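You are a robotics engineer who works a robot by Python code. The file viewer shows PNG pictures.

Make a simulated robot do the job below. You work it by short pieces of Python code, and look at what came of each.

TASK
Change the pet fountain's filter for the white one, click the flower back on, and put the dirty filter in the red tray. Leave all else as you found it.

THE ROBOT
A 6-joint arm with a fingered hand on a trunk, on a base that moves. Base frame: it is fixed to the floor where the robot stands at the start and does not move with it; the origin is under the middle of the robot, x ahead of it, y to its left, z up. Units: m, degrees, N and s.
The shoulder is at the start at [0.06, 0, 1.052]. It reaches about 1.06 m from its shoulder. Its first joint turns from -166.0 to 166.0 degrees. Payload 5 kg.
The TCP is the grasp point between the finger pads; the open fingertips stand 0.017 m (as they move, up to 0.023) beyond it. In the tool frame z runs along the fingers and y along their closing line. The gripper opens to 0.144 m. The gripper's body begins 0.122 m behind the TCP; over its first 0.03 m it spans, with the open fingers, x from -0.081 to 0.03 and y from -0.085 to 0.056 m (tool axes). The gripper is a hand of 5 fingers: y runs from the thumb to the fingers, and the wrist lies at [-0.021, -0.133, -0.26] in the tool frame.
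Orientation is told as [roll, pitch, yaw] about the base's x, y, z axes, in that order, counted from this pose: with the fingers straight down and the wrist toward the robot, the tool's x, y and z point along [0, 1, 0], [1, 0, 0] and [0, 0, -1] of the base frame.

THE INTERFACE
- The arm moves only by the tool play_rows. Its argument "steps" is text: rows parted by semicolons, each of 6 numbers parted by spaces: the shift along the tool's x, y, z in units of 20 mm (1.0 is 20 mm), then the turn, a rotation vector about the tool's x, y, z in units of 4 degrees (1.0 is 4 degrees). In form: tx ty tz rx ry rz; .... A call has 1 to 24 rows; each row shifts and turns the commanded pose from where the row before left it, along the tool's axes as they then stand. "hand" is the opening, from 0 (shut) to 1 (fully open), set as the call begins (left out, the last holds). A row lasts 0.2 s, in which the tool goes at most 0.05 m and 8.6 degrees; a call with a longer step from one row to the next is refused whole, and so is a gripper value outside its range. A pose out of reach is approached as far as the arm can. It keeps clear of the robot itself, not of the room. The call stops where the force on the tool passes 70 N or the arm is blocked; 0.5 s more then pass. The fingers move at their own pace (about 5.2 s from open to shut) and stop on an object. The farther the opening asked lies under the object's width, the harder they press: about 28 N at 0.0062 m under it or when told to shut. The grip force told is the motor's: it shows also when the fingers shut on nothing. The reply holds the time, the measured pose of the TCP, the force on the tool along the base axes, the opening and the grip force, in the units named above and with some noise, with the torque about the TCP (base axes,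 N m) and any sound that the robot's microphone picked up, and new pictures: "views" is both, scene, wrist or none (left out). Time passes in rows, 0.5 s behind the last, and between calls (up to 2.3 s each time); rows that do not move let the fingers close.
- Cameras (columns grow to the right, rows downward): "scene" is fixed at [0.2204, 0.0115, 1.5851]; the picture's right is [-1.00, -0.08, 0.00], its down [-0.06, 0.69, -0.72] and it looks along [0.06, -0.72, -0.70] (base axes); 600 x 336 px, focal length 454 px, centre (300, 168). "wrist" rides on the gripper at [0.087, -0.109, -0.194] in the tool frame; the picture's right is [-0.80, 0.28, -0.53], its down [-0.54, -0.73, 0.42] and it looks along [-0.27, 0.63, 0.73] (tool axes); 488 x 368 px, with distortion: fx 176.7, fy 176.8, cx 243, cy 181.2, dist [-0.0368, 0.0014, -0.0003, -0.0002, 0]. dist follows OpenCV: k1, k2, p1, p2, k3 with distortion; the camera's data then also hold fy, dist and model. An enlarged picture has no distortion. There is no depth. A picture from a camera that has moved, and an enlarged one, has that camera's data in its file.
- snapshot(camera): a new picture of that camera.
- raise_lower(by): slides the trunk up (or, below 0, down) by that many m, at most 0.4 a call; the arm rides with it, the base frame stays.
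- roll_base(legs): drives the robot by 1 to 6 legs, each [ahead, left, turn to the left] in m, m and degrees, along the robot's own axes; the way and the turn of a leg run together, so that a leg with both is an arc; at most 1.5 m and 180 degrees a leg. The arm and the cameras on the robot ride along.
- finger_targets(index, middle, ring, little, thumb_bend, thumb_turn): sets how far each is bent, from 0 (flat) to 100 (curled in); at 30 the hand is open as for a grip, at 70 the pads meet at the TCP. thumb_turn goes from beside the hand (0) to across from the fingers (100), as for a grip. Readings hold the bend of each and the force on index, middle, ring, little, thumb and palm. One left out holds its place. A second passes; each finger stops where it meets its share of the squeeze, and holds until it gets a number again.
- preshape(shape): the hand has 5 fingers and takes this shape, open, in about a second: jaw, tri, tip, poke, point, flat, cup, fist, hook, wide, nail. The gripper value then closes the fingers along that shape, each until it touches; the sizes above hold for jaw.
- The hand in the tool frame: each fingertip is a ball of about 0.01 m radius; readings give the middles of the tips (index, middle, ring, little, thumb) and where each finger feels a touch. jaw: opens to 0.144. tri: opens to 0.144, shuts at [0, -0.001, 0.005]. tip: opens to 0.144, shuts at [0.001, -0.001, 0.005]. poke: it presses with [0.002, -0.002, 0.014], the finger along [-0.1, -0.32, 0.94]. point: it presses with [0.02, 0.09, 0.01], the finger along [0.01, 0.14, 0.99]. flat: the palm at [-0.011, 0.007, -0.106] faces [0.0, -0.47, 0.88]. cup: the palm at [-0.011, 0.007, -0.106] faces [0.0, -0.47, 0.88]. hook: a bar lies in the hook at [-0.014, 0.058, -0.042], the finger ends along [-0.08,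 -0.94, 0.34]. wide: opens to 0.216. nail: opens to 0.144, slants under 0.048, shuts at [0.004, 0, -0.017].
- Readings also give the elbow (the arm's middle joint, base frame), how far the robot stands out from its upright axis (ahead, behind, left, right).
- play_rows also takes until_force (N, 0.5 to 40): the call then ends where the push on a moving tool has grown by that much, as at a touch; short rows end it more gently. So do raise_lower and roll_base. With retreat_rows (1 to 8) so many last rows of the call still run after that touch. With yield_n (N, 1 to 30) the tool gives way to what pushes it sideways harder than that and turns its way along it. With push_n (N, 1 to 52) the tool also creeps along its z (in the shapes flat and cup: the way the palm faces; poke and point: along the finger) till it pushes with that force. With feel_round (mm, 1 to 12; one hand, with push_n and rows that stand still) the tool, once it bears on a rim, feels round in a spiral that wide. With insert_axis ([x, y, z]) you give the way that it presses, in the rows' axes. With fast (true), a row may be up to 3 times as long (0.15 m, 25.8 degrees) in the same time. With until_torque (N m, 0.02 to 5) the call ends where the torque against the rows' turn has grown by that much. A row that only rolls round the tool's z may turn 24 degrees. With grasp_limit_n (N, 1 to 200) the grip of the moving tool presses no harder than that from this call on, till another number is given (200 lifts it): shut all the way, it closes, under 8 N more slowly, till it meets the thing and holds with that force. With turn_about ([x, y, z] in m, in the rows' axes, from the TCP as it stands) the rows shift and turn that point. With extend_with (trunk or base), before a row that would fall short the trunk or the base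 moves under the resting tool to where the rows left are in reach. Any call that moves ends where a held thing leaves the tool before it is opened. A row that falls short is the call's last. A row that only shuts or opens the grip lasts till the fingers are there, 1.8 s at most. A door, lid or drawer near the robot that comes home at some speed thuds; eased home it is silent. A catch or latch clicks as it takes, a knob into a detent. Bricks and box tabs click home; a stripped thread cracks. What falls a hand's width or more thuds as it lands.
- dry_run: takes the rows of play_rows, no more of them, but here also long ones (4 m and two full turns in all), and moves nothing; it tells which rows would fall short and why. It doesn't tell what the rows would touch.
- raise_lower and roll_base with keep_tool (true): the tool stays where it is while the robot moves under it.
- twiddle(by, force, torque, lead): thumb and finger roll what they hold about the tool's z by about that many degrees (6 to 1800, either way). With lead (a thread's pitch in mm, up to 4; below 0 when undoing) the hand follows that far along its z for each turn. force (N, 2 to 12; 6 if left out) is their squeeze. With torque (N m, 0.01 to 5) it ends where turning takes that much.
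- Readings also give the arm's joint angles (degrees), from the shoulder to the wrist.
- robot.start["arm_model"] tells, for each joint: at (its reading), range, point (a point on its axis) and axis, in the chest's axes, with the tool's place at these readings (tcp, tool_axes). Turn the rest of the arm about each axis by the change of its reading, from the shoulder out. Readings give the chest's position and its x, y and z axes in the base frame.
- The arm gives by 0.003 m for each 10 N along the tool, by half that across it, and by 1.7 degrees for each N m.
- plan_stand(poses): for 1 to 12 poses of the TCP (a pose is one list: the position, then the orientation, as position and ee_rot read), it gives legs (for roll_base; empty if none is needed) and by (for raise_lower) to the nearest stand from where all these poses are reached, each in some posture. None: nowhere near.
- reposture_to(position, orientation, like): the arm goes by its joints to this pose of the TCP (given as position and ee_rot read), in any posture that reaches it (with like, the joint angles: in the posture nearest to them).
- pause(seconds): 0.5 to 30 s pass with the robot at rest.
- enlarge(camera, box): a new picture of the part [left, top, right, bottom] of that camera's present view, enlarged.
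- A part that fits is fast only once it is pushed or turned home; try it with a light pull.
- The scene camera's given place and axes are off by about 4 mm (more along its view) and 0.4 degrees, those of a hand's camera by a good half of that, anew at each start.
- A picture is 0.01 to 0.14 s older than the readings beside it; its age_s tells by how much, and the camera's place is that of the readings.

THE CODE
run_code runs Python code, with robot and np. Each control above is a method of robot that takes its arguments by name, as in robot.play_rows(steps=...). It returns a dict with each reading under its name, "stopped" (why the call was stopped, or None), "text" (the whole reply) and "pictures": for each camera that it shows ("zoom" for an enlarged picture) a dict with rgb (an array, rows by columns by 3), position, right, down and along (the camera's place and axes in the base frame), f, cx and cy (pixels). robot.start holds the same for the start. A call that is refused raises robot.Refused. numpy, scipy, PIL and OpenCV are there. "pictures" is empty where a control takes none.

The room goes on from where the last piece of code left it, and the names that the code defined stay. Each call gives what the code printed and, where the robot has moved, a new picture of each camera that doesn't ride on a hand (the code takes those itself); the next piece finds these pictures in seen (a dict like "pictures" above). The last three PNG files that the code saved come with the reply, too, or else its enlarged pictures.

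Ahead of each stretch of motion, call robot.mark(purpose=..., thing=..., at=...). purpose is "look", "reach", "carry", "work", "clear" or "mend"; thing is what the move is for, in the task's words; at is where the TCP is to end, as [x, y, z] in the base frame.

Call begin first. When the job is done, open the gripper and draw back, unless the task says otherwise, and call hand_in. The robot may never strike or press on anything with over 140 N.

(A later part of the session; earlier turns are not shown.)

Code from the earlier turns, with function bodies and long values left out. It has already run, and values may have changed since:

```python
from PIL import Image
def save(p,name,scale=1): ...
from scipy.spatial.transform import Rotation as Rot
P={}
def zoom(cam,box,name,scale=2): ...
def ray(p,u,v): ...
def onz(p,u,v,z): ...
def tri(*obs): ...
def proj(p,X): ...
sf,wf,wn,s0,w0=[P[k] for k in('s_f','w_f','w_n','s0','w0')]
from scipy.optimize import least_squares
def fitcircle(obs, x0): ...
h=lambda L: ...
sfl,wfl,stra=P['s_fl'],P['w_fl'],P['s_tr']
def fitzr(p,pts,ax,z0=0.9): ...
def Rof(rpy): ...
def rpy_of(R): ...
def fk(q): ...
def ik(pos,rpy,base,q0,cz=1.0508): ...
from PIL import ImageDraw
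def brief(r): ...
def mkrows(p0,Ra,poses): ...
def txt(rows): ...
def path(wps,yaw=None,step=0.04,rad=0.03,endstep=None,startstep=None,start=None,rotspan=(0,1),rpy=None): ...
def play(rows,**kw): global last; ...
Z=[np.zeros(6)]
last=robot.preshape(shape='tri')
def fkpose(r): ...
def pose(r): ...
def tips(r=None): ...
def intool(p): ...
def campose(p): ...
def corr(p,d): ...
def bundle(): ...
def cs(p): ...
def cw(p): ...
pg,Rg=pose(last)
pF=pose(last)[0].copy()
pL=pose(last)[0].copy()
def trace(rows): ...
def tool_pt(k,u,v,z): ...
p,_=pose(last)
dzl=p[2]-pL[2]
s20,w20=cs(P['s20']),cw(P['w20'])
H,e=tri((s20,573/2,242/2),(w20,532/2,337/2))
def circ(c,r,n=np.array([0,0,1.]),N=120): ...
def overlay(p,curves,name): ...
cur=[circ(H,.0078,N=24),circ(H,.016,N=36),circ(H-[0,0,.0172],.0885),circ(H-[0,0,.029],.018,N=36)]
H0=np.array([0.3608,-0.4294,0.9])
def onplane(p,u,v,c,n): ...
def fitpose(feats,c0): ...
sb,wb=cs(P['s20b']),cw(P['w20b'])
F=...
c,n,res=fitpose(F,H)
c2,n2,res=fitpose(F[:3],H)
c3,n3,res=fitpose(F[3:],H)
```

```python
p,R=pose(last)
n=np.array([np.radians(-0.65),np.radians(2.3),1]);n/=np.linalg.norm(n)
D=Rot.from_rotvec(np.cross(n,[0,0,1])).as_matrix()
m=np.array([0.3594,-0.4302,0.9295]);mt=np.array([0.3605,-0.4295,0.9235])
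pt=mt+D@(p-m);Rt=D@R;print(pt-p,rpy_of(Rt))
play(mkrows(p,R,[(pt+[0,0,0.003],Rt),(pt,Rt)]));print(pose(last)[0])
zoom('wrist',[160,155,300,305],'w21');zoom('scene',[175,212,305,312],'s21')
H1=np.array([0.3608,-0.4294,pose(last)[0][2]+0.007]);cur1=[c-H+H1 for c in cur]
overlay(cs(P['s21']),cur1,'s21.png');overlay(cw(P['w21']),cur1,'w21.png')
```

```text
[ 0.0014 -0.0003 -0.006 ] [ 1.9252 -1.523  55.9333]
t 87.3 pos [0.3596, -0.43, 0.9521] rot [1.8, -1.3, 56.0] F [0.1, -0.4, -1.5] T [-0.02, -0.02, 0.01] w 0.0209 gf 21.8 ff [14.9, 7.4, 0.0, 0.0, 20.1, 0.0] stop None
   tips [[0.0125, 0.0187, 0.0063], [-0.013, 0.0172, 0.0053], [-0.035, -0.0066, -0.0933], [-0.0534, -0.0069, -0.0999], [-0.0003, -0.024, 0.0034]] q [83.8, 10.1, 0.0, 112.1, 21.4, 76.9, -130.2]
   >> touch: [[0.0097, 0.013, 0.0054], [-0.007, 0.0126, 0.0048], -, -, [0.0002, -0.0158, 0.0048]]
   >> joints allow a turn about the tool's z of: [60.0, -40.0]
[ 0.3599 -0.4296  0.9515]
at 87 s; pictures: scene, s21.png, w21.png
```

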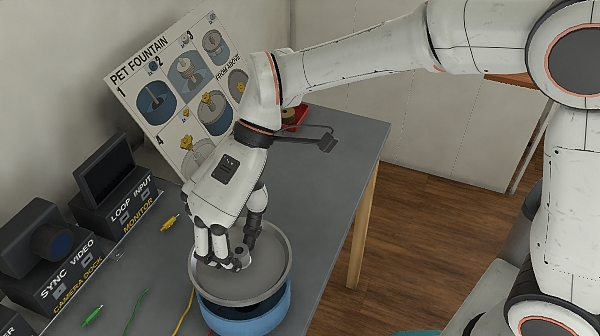

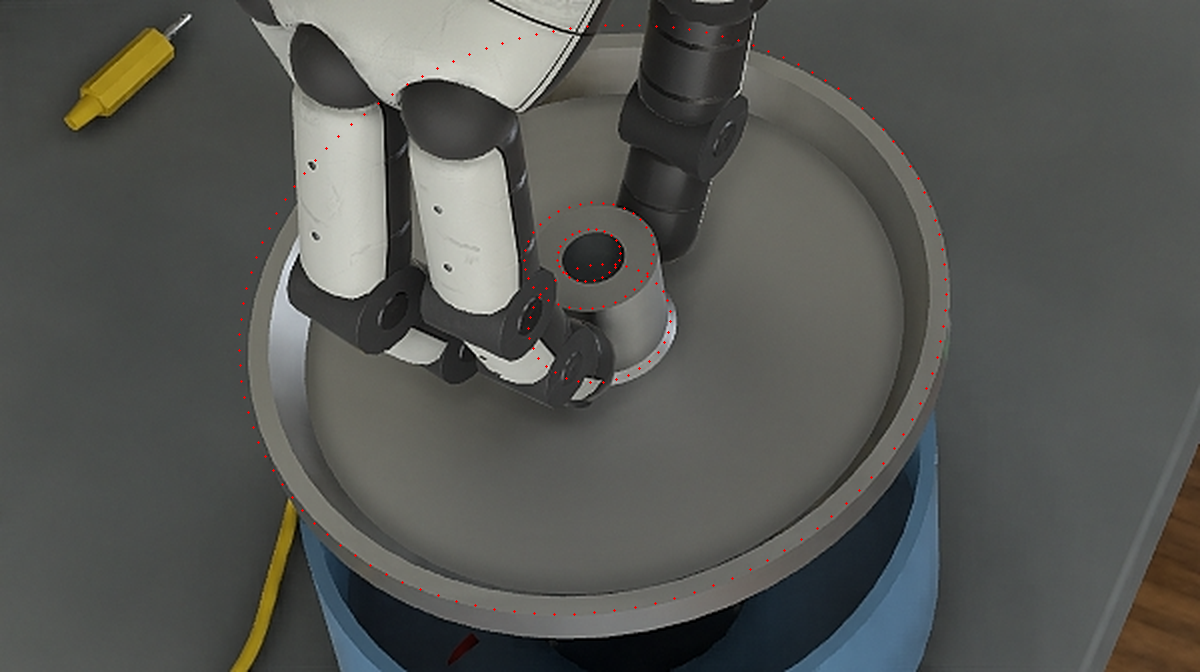

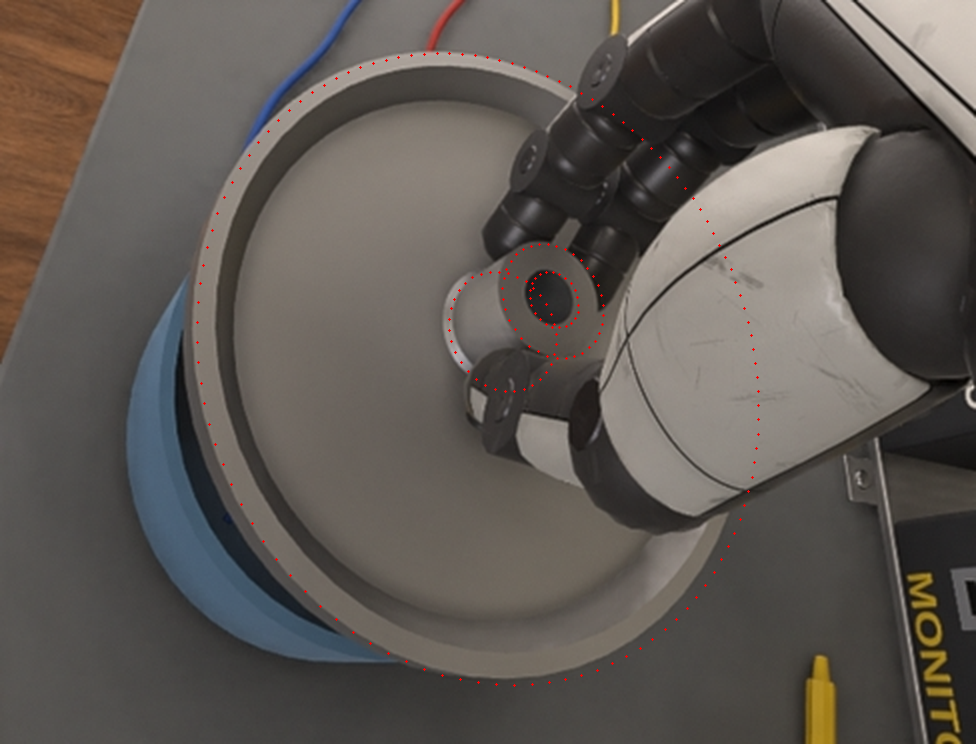

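```python
p,R=pose(last)
dz=[0.003,0.006,0.009,0.012,0.015]+list(np.arange(0.020,0.0651,0.005))
play(mkrows(p,R,[(p+[0.0006,0,-z],R) for z in dz]),until_force=5);print(pose(last)[0])
zoom('scene',[180,228,305,336],'s22');zoom('wrist',[160,155,300,305],'w22');
overlay(cs(P['s22']),[c-H+H0 for c in cur],'s22.png')
```

```text
t 90.8 pos [0.3621, -0.4293, 0.8924] rot [1.6, -1.3, 56.1] F [0.1, -1.7, 1.0] T [-0.03, -0.06, 0.01] w 0.0201 gf 22.2 ff [15.5, 9.2, 0.1, 0.0, 21.0, 0.1] stop stopped in row 15: the force on the tool changed by as much as was asked; the commanded pose now lies on the row's line, as far along as the tool got
   tips [[0.0123, 0.0191, 0.0065], [-0.0123, 0.0167, 0.0055], [-0.035, -0.0066, -0.0933], [-0.0534, -0.0069, -0.0999], [-0.0003, -0.024, 0.0034]] q [83.6, 14.9, 0.0, 115.0, 26.7, 69.9, -133.8]
   >> touch: [[0.0101, 0.0129, 0.006], [-0.0075, 0.0131, 0.0059], -, -, [0.0004, -0.0157, 0.0043]]
   >> joints allow a turn about the tool's z of: [60.0, -40.0]
   >> stopped in row 15: the force on the tool changed by as much as was asked; the commanded pose now lies on the row's line, as far along as the tool got
[ 0.3618 -0.4287  0.893 ]
at 91 s; pictures: scene, w22.png, s22.png
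```

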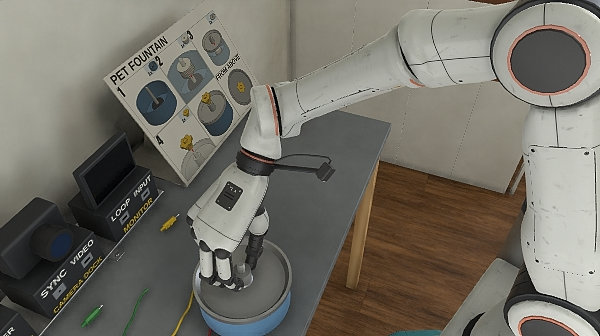

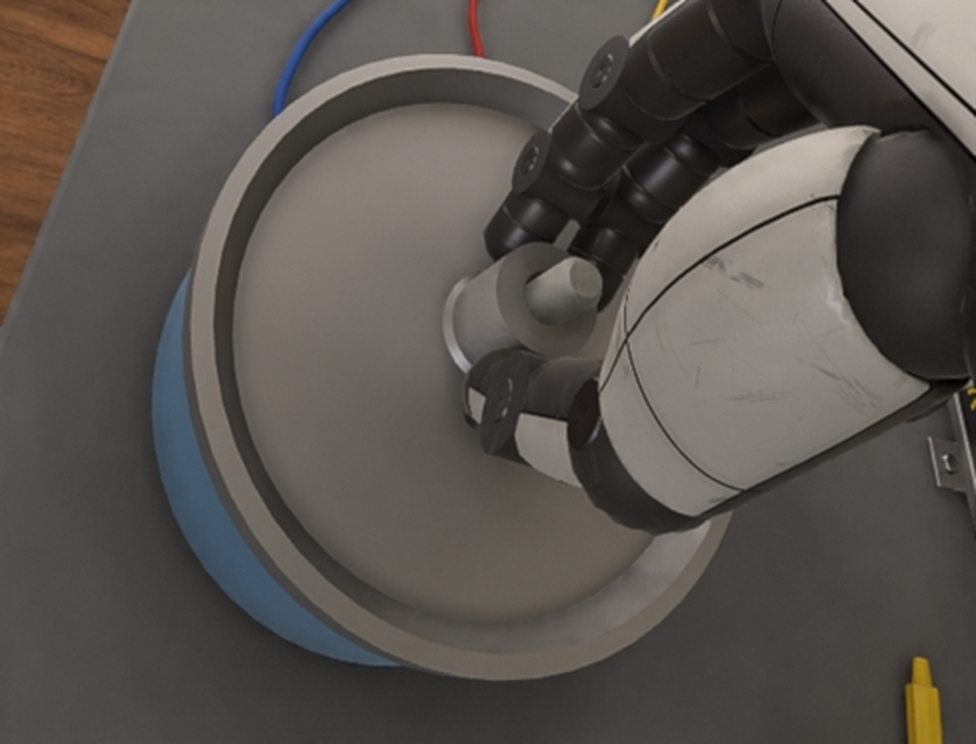

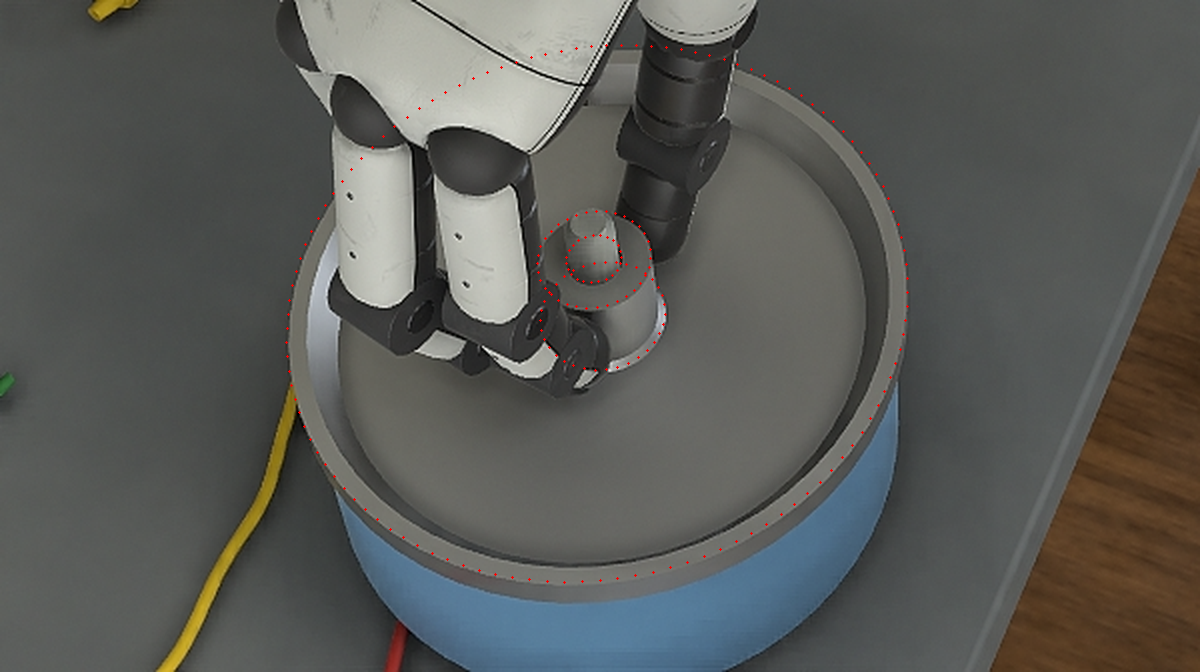

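```python
p,R=pose(last)
robot.mark(purpose='clear',thing='fountain lid',at=[float(p[0]),float(p[1]),0.96])
play(Z*2,hand=0.48)
FG=np.array([0.439,-0.620])
robot.mark(purpose='reach',thing='flower',at=[float(FG[0]),float(FG[1]),0.828])
play(path([[p[0],p[1],0.975],[FG[0],FG[1],0.955],[FG[0],FG[1],0.862]],yaw=56,rad=0.045,startstep=0.01,endstep=0.007,rotspan=(0.1,0.6)));print(pose(last)[0])
zoom('scene',[192,240,292,296],'s23');zoom('wrist',[182,178,292,261],'w23');
```

```text
t 92.7 pos [0.3619, -0.429, 0.8924] rot [1.8, -1.3, 56.0] F [0.0, 0.6, -0.1] T [0.01, 0.03, 0.02] w 0.0694 gf 0.0 ff [0.1, 0.1, 0.0, 0.0, 0.1, 0.0] stop None
   tips [[0.0128, 0.0446, 0.0063], [-0.013, 0.0448, 0.005], [-0.0354, -0.0105, -0.0784], [-0.0512, -0.0107, -0.0893], [0.0002, -0.0463, 0.0035]] q [83.6, 14.9, 0.0, 115.0, 26.7, 70.0, -133.8]
   >> mean force: [0.58, -0.61, 0.19]
   >> joints allow a turn about the tool's z of: [60.0, -40.0]
t 95.4 pos [0.4364, -0.6209, 0.8591] rot [0.1, 0.0, 56.0] F [-0.2, 0.3, -0.2] T [-0.02, -0.01, -0.04] w 0.0695 gf 0.1 ff [0.1, 0.0, 0.0, 0.1, 0.1, 0.1] stop None
   tips [[0.0128, 0.0446, 0.0063], [-0.013, 0.0448, 0.005], [-0.0354, -0.0105, -0.0784], [-0.0504, -0.0123, -0.0877], [0.0002, -0.0463, 0.0035]] q [94.3, 40.9, 0.0, 79.3, 14.8, 84.0, -139.4]
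   >> joints allow a turn about the tool's z of: [70.0, -30.0]
[ 0.4363 -0.6207  0.8601]
at 95 s; pictures: scene, s23.png, w23.png
```

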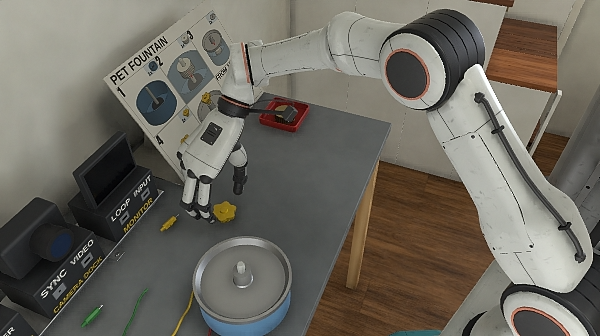

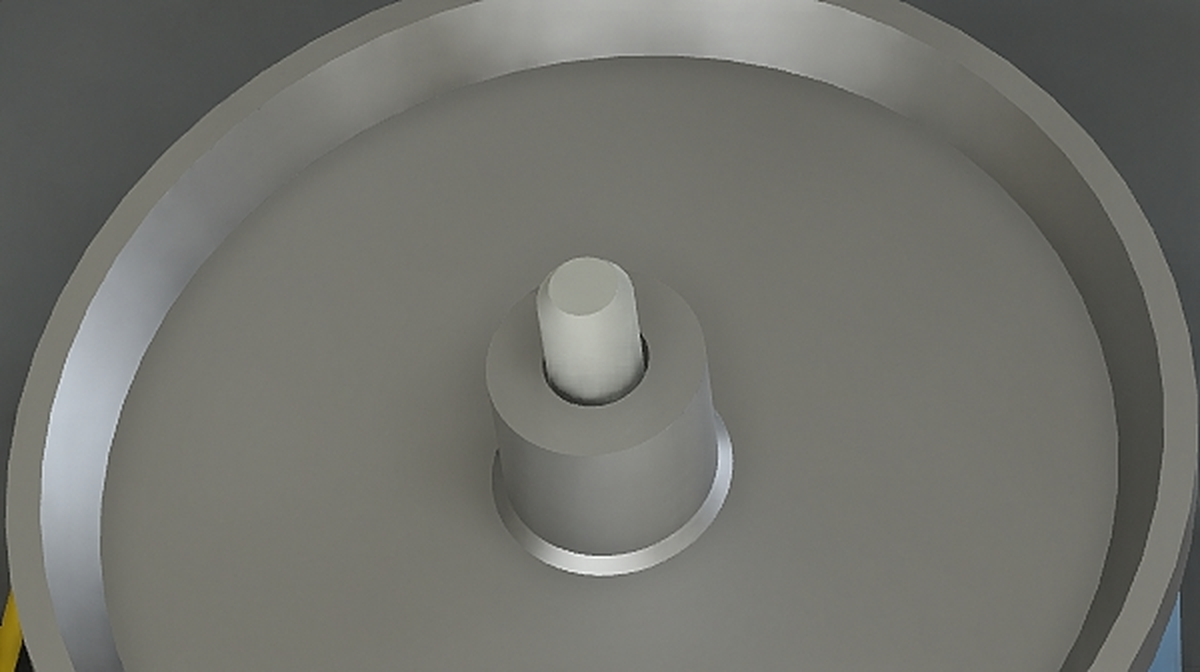

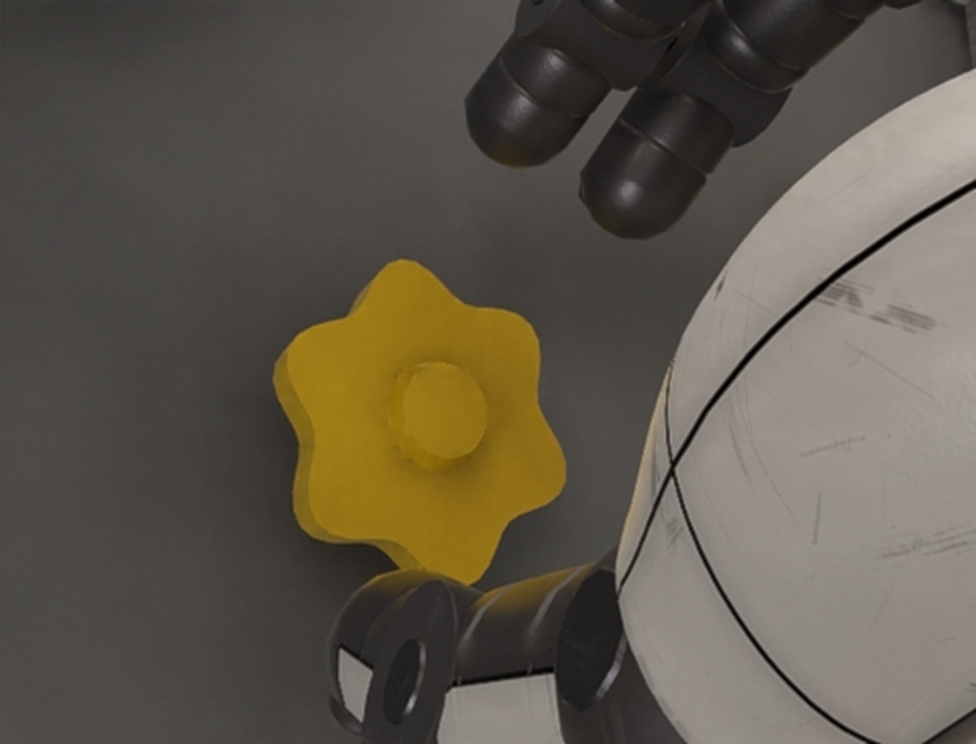

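```python
print(tri((cw(P['w23']),445/2,410/2),(cs(P['s_fp']),104/2,481/2)),pF,campose(P['w23'])[0])
play(path([[0.4372,-0.6203,0.8280]],yaw=56,step=0.012,endstep=0.004));print(pose(last)[0])
zoom('wrist',[182,178,292,261],'a');
if abs(pose(last)[0][2]-0.8278)<0.0016:
    play(Z*6,hand=0.0,grasp_limit_n=22);print(pose(last)[0]);rf2=last
    zoom('wrist',[182,178,292,261],'w24');zoom('scene',[165,165,285,240],'s24')
```

```text
(array([ 0.4397, -0.6218,  0.8315]), [np.float64(0.00020249988176515476), np.float64(0.00020249988176522765)]) [ 0.437  -0.6189  0.8271] [ 0.4365 -0.6209  0.8606]
t 96.6 pos [0.4372, -0.62, 0.8272] rot [0.2, 0.0, 56.1] F [-0.6, 0.1, -0.1] T [0.02, -0.01, 0.03] w 0.0695 gf 0.1 ff [0.1, 0.1, 0.0, 0.0, 0.0, 0.0] stop None
   tips [[0.0128, 0.0446, 0.0063], [-0.013, 0.0448, 0.005], [-0.0354, -0.0105, -0.0784], [-0.0504, -0.0123, -0.0877], [0.0002, -0.0463, 0.0035]] q [94.2, 43.5, 0.0, 79.8, 16.6, 81.1, -140.3]
   >> joints allow a turn about the tool's z of: [70.0, -30.0]
[ 0.4371 -0.6199  0.8281]
t 99.3 pos [0.4372, -0.62, 0.8275] rot [0.1, 0.0, 56.1] F [0.0, -0.4, -0.1] T [-0.03, 0.0, -0.01] w 0.0427 gf 22.4 ff [10.1, 9.9, 0.0, 0.0, 19.3, 0.0] stop None
   tips [[0.0124, 0.0297, 0.0061], [-0.0114, 0.0319, 0.0052], [-0.0349, -0.007, -0.0917], [-0.0521, -0.0086, -0.1], [0.0008, -0.0328, 0.0036]] q [94.2, 43.5, 0.0, 79.8, 16.7, 81.0, -140.3]
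   >> mean force: [0.24, -0.3, 0.05]
   >> touch: [[0.0093, 0.0225, 0.0052], [-0.0111, 0.0241, 0.0046], -, -, [-0.0013, -0.0245, 0.0043]]
   >> joints allow a turn about the tool's z of: [70.0, -30.0]
[ 0.4373 -0.62    0.8282]
at 99 s; pictures: scene, a.png, w24.png, s24.png
```

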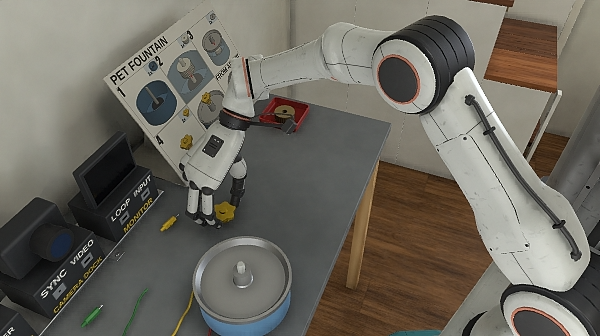

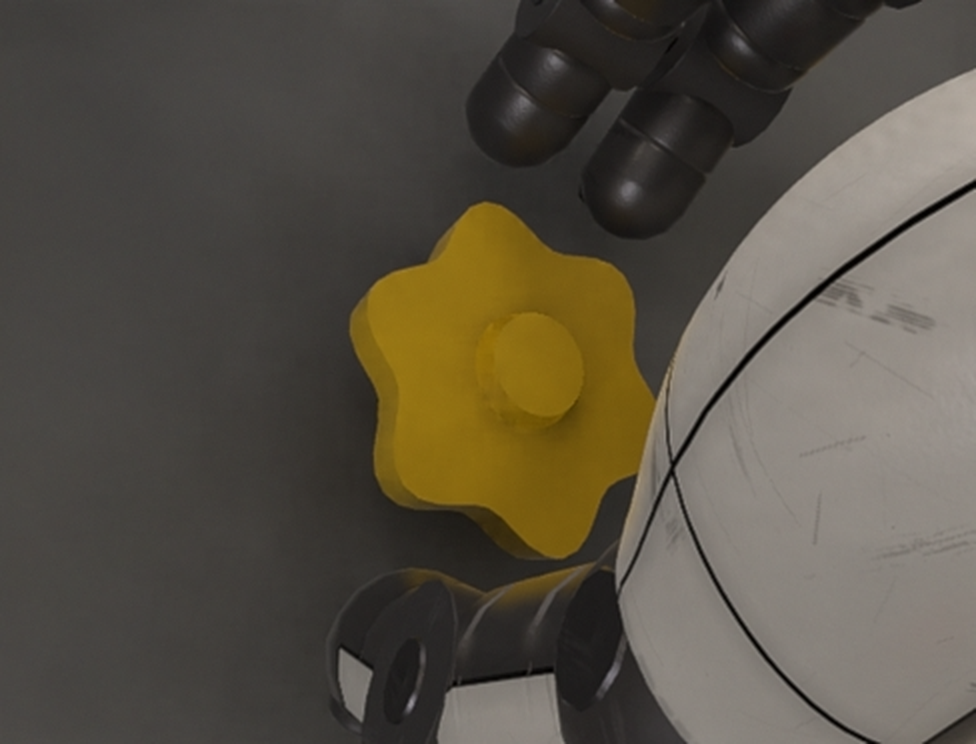

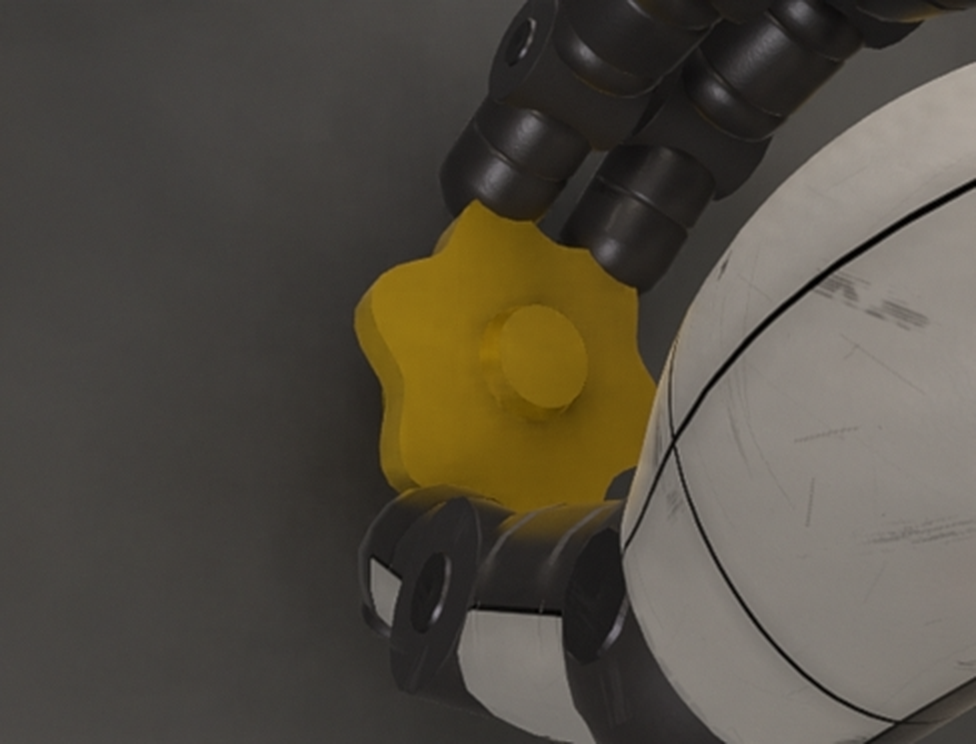

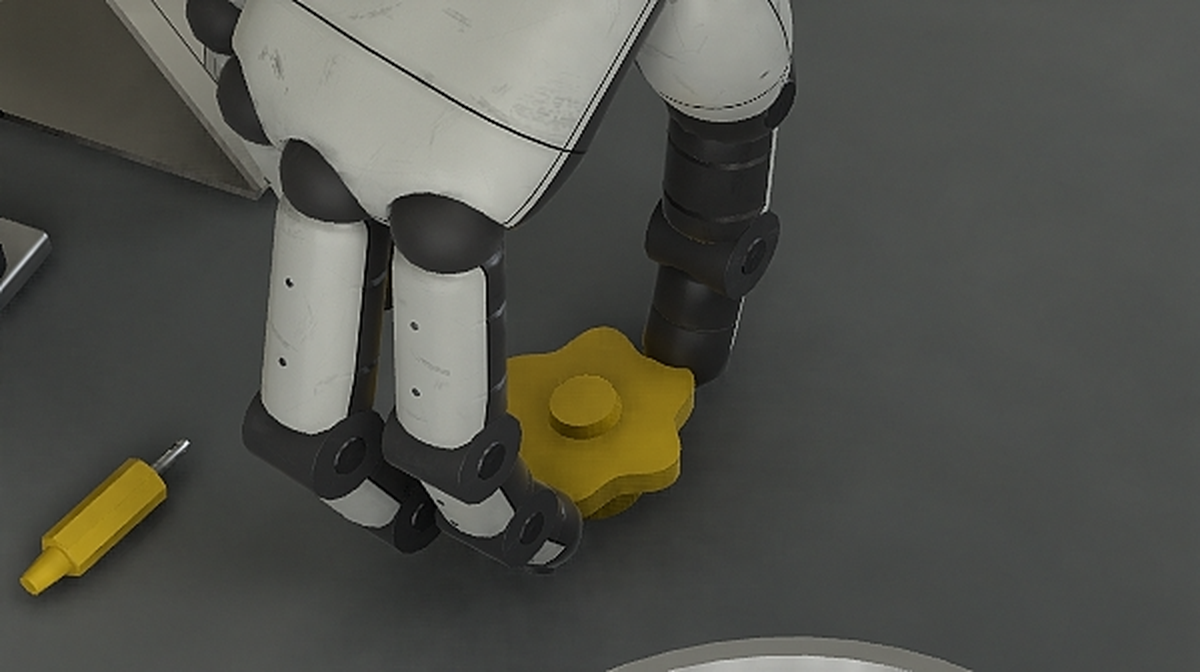

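```python
k1=tool_pt('w5',541,363,-0.0045);k2=tool_pt('w24',544,356,-0.0037);print(k1,k2)
tg=np.array([0.3603,-0.4278])-(Rof([0,0,56])@(k2-k1))[:2];print(tg)
p,_=pose(last)
robot.mark(purpose='carry',thing='flower',at=[float(tg[0]),float(tg[1]),0.957])
play(path([[p[0],p[1],0.975],[tg[0],tg[1],0.99],[tg[0],tg[1],0.958]],yaw=56,rad=0.05,startstep=0.008,endstep=0.005));print(pose(last)[0])
zoom('scene',[192,222,292,278],'s25');zoom('wrist',[182,178,292,261],'w25');
```

```text
[-0.0016 -0.001  -0.0045] [-0.0021  0.0008 -0.0037]
[ 0.3589 -0.429 ]
t 102.1 pos [0.3611, -0.4283, 0.9586] rot [0.1, 0.0, 56.1] F [0.6, 0.0, 0.1] T [0.01, -0.01, 0.0] w 0.0424 gf 21.7 ff [10.2, 9.8, 0.0, 0.1, 19.2, 0.0] stop None
   tips [[0.0124, 0.0297, 0.0061], [-0.0114, 0.0319, 0.0052], [-0.0346, -0.0066, -0.0927], [-0.0521, -0.0086, -0.1], [0.0008, -0.0328, 0.0036]] q [82.8, 8.1, 0.0, 112.8, 20.8, 75.4, -128.6]
   >> touch: [[0.0099, 0.0233, 0.006], [-0.0114, 0.0236, 0.006], -, -, [-0.0024, -0.0254, 0.0035]]
   >> joints allow a turn about the tool's z of: [50.0, -50.0]
[ 0.36   -0.4281  0.959 ]
at 102 s; pictures: scene, s25.png, w25.png
```

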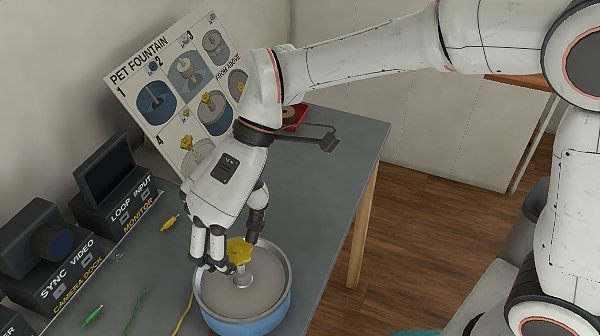

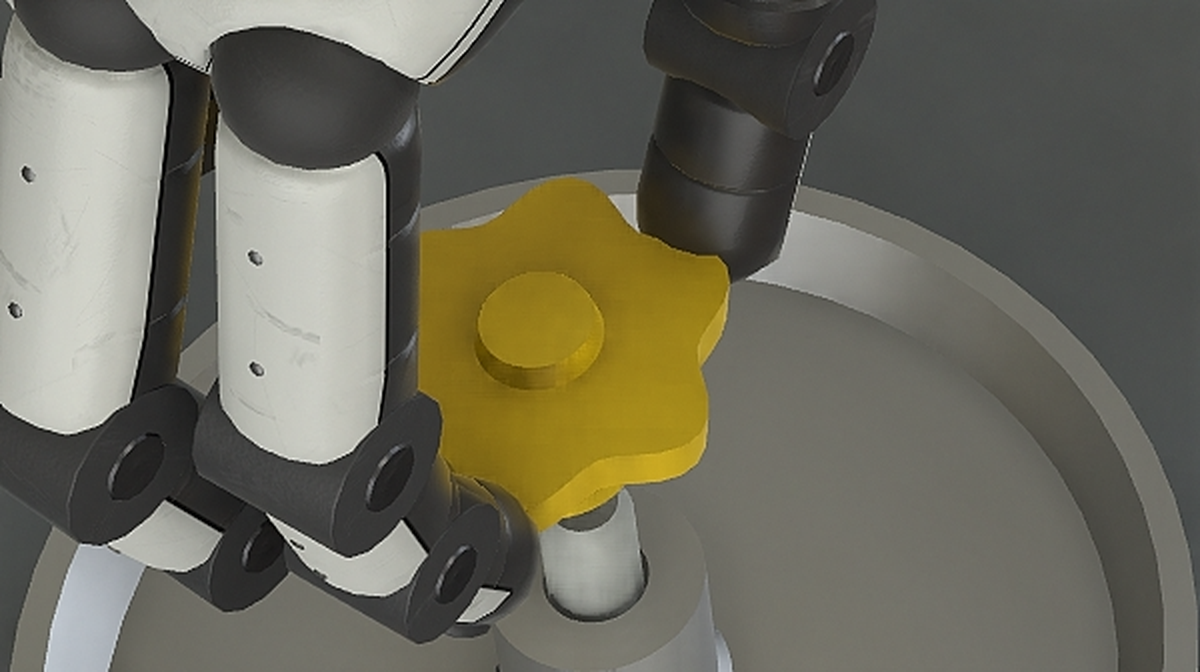

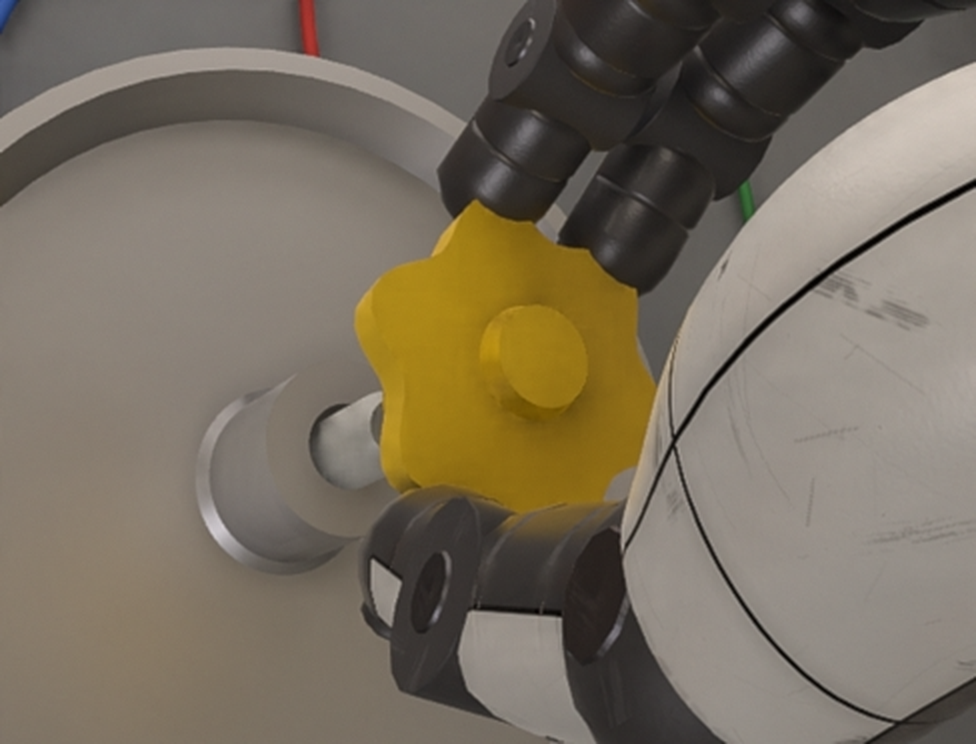

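```python
s25,w25=cs(P['s25']),cw(P['w25'])
K,e=tri((s25,538/2,319/2),(w25,544/2,356/2));print('knob',K,e)
print('knob seated (w4)',tri((cs(P['s3']),578/2,328/2),(cw(P['w4']),491/2,398/2)))
print('foot',fitcircle([(cs(P['s23']),h([(601,576),(492,480),(733,460),(692,545)])),(w25,h([(195,478),(287,574),(228,548),(240,396)]))],[.36,-.43,.87,.018]))
print(onz(s25,538/2,319/2,0.9627),onz(s25,538/2,319/2,K[2]),onz(cs(sfl),573/2,217/2,0.935))
p,R=pose(last);print(p+R@k2,campose(P['w25'])[0],pg+Rg@k1)
```

```text
knob [ 0.3632 -0.4288  0.9634] [np.float64(0.0004994450343418972), np.float64(0.0004994450343418085)]
knob seated (w4) (array([ 0.3609, -0.4292,  0.9357]), [np.float64(0.0007960704913643782), np.float64(0.0007960704913644227)])
foot (array([ 0.3606, -0.4277,  0.872 ,  0.0178]), np.float64(0.0006))
[ 0.363  -0.4289  0.9627] [ 0.3628 -0.4285  0.9634] [ 0.3607 -0.4294  0.935 ]
[ 0.3621 -0.4286  0.9627] [ 0.3622 -0.4283  0.9588] [ 0.3611 -0.429   0.9339]
at 102 s; pictures: none, as the robot has not moved
```

```python
p,R=pose(last);d=np.array([-0.0015,-0.0004,-0.008])
robot.mark(purpose='work',thing='flower',at=[0.3582,-0.4288,0.930])
play(mkrows(p,R,[(p+d*np.array([1,1,.5]),R),(p+d,R)]));print(pose(last)[0])
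zoom('scene',[192,222,292,278],'s26');zoom('wrist',[182,178,292,261],'w26');
z=pose(last)[0][2]+0.0040
print(proj(cs(P['s26']),[0.3607,-0.4294,z])*2,proj(cw(P['w26']),[0.3612,-0.4290,z])*2)
```

```text
t 102.9 pos [0.3591, -0.4286, 0.9507] rot [0.1, 0.0, 56.1] F [-0.3, 0.1, -0.3] T [-0.04, -0.03, 0.02] w 0.0424 gf 21.5 ff [10.1, 9.9, 0.1, 0.0, 19.2, 0.0] stop None
   tips [[0.0124, 0.0297, 0.0061], [-0.0114, 0.0319, 0.0052], [-0.0346, -0.0066, -0.0927], [-0.0521, -0.0086, -0.1], [0.0008, -0.0328, 0.0036]] q [83.0, 8.6, 0.0, 113.4, 21.5, 74.6, -129.2]
   >> touch: [[0.0097, 0.023, 0.0061], [-0.0107, 0.0243, 0.0057], -, -, [-0.0025, -0.0248, 0.0043]]
   >> joints allow a turn about the tool's z of: [50.0, -50.0]
[ 0.3583 -0.4285  0.9512]
[[559.4722 348.9253]] [[529.3977 353.8906]]
at 103 s; pictures: scene, s26.png, w26.png
```

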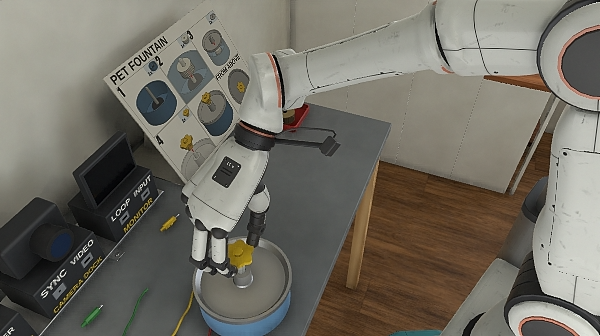

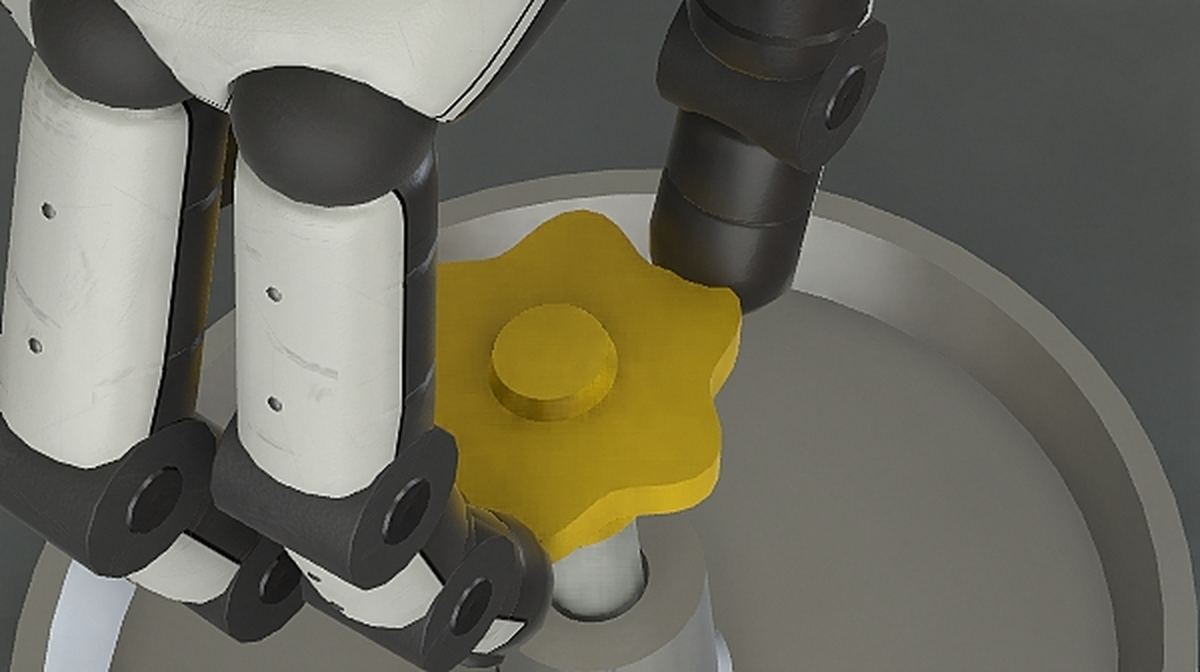

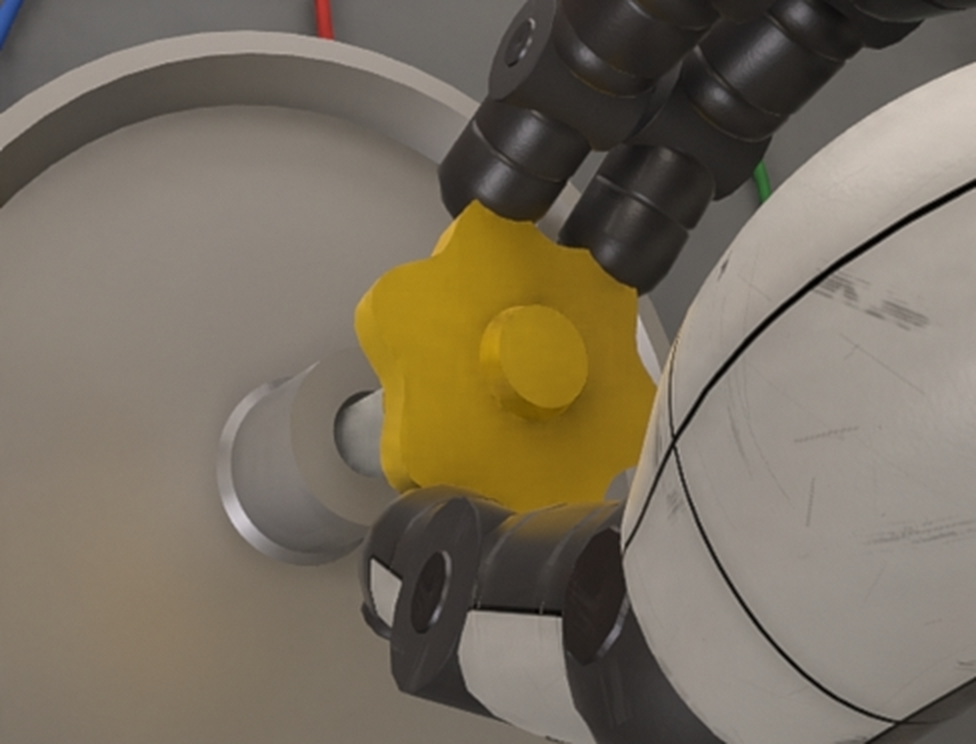

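```python
p,R=pose(last)
play(mkrows(p,R,[(p+[-0.0009,0,-0.002*k],R) for k in range(1,15)]),until_force=15);print(pose(last)[0])
zoom('scene',[192,240,292,296],'s27');zoom('wrist',[182,178,292,261],'w27');
```

```text
t 106.4 pos [0.3589, -0.4283, 0.9316] rot [0.2, -0.3, 56.1] F [-1.6, 2.3, 2.8] T [0.1, 0.0, 0.04] w 0.0421 gf 22.2 ff [11.1, 10.0, 0.0, 0.0, 19.9, 0.1] stop stopped in row 14: the force on the tool changed by as much as was asked; the commanded pose now lies on the row's line, as far along as the tool got
   tips [[0.0124, 0.0297, 0.0061], [-0.0114, 0.0319, 0.0052], [-0.0346, -0.0066, -0.0927], [-0.0521, -0.0086, -0.1], [0.0008, -0.0328, 0.0036]] q [83.2, 10.0, 0.0, 114.8, 23.5, 72.3, -130.9]
   >> touch: [[0.0096, 0.0235, 0.0059], [-0.0107, 0.0253, 0.0049], -, -, [-0.0006, -0.0251, 0.0039]]
   >> joints allow a turn about the tool's z of: [50.0, -50.0]
   >> heard: snap
   >> stopped in row 14: the force on the tool changed by as much as was asked; the commanded pose now lies on the row's line, as far along as the tool got
[ 0.3576 -0.4283  0.9319]
at 106 s; pictures: scene, s27.png, w27.png
```

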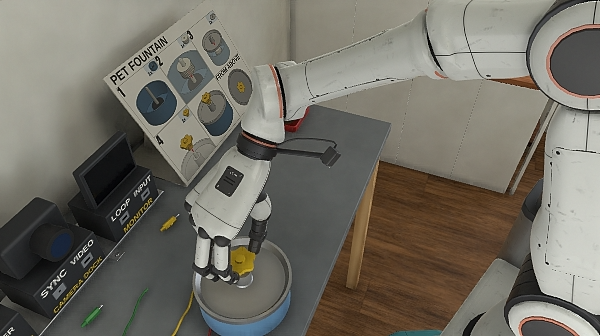

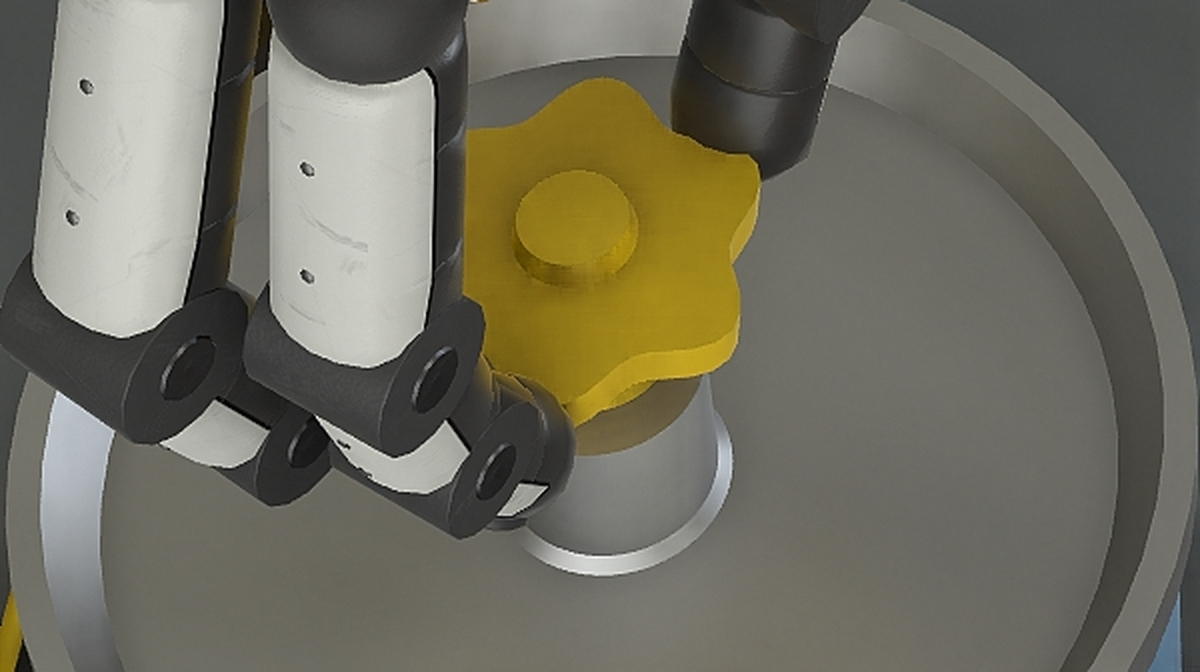

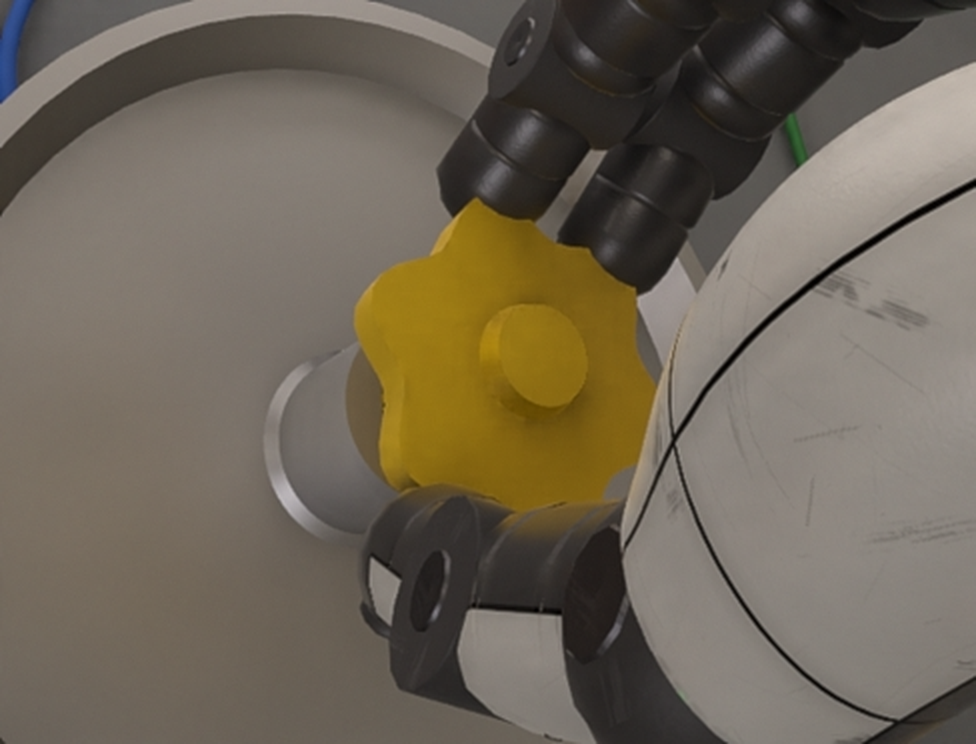

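```python
p,R=pose(last)
robot.mark(purpose='work',thing='flower',at=[float(p[0]),float(p[1]),float(p[2]+0.001)])
play(mkrows(p,R,[(p+[0,0,0.0008],R),(p+[0,0,0.0016],R)])+Z*3);print(pose(last)[0])
zoom('scene',[192,240,292,296],'s28');
```

```text
t 107.4 pos [0.3587, -0.4284, 0.9318] rot [0.1, -0.4, 56.0] F [1.3, 2.5, -0.4] T [0.08, -0.01, 0.0] w 0.0418 gf 21.5 ff [11.1, 10.6, 0.1, 0.1, 18.6, 0.0] stop None
   tips [[0.0124, 0.0297, 0.0061], [-0.0114, 0.0319, 0.0052], [-0.0346, -0.0066, -0.0927], [-0.0521, -0.0086, -0.1], [0.0008, -0.0328, 0.0036]] q [83.3, 9.9, 0.0, 114.9, 23.5, 72.4, -131.0]
   >> mean force: [0.85, 2.32, -1.29]
   >> touch: [[0.0099, 0.0231, 0.006], [-0.0108, 0.0245, 0.0052], -, -, [-0.0007, -0.025, 0.0044]]
   >> joints allow a turn about the tool's z of: [50.0, -50.0]
[ 0.3573 -0.4284  0.9321]
at 107 s; pictures: scene, s28.png
```

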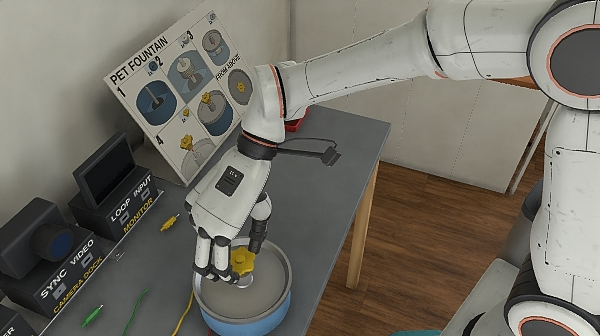

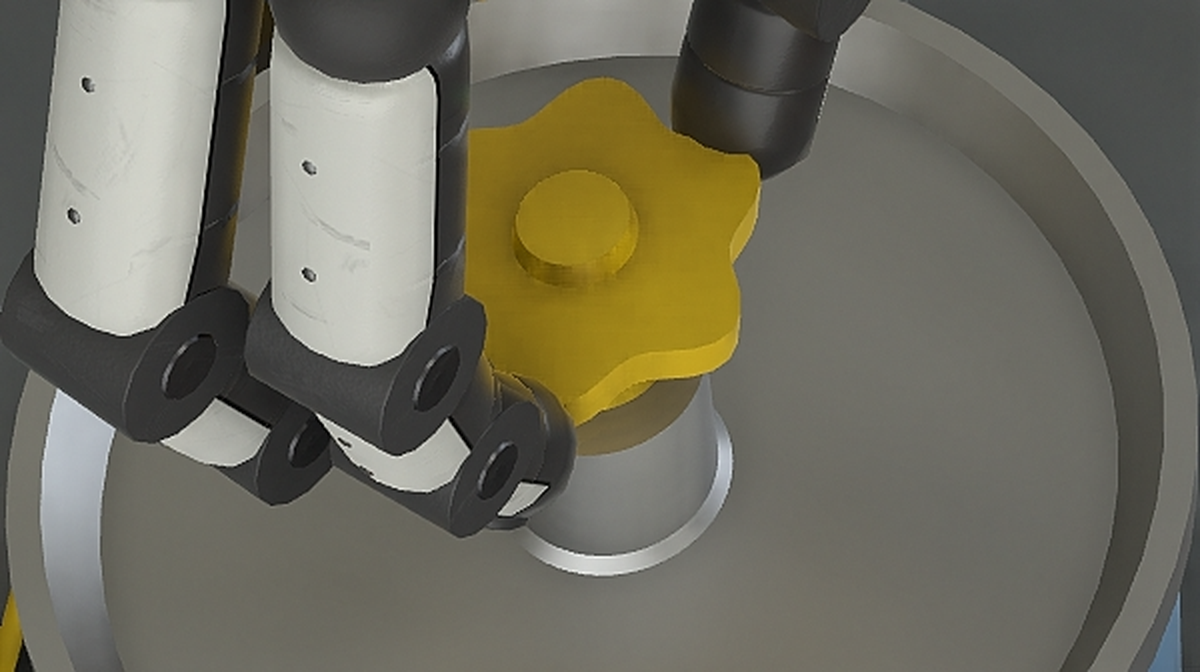

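```python
p,R=pose(last)
robot.mark(purpose='clear',thing='flower',at=[0.24,-0.56,1.05])
play(Z*2,hand=0.6)
rows=path([[p[0],p[1],1.03],[0.24,-0.56,1.05]],yaw=40,rad=0.05,startstep=0.01,rotspan=(0.3,1))
print(robot.dry_run(steps=txt(rows))['text'])
play(rows,hand=1.0)
zoom('scene',[180,228,305,336],'e1');zoom('scene',[235,86,335,142],'e2')
pw=robot.snapshot(camera='wrist')['pictures']['wrist'];save(pw,'e3.png',2)
```

```text
t 109.2 pos [0.3579, -0.4287, 0.9324] rot [0.2, -0.3, 56.0] F [1.1, 0.4, 0.7] T [0.02, 0.05, -0.06] w 0.0862 gf 0.0 ff [0.0, 0.0, 0.0, 0.0, 0.0, 0.0] stop None
   tips [[0.0125, 0.0531, 0.0055], [-0.0119, 0.053, 0.0059], [-0.0349, -0.0101, -0.079], [-0.0522, -0.0115, -0.0881], [0.0002, -0.055, 0.0045]] q [83.2, 9.8, 0.0, 114.8, 23.4, 72.4, -130.8]
   >> mean force: [0.04, 0.7, -0.37]
   >> joints allow a turn about the tool's z of: [50.0, -50.0]
every row is in reach
fingertips at the last pose, as now bent (base frame): [[0.273, -0.517, 1.043], [0.289, -0.536, 1.043], [0.256, -0.593, 1.129], [0.265, -0.608, 1.138], [0.199, -0.596, 1.046]]
t 111.6 pos [0.2419, -0.5606, 1.0485] rot [-0.1, 0.1, 40.1] F [0.9, 0.6, 0.4] T [0.01, 0.01, -0.01] w 0.1431 gf 0.0 ff [0.1, 0.1, 0.0, 0.0, 0.0, 0.0] stop None
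   tips [[0.0122, 0.0759, 0.006], [-0.0117, 0.0814, 0.0063], [-0.0349, -0.0101, -0.079], [-0.0512, -0.0114, -0.0881], [0.0003, -0.0828, 0.0027]] q [106.7, -2.4, 0.0, 111.5, 10.2, 92.4, -133.0]
   >> joints allow a turn about the tool's z of: [70.0, -40.0]
at 112 s; pictures: scene, e1.png, e2.png, e3.png
```

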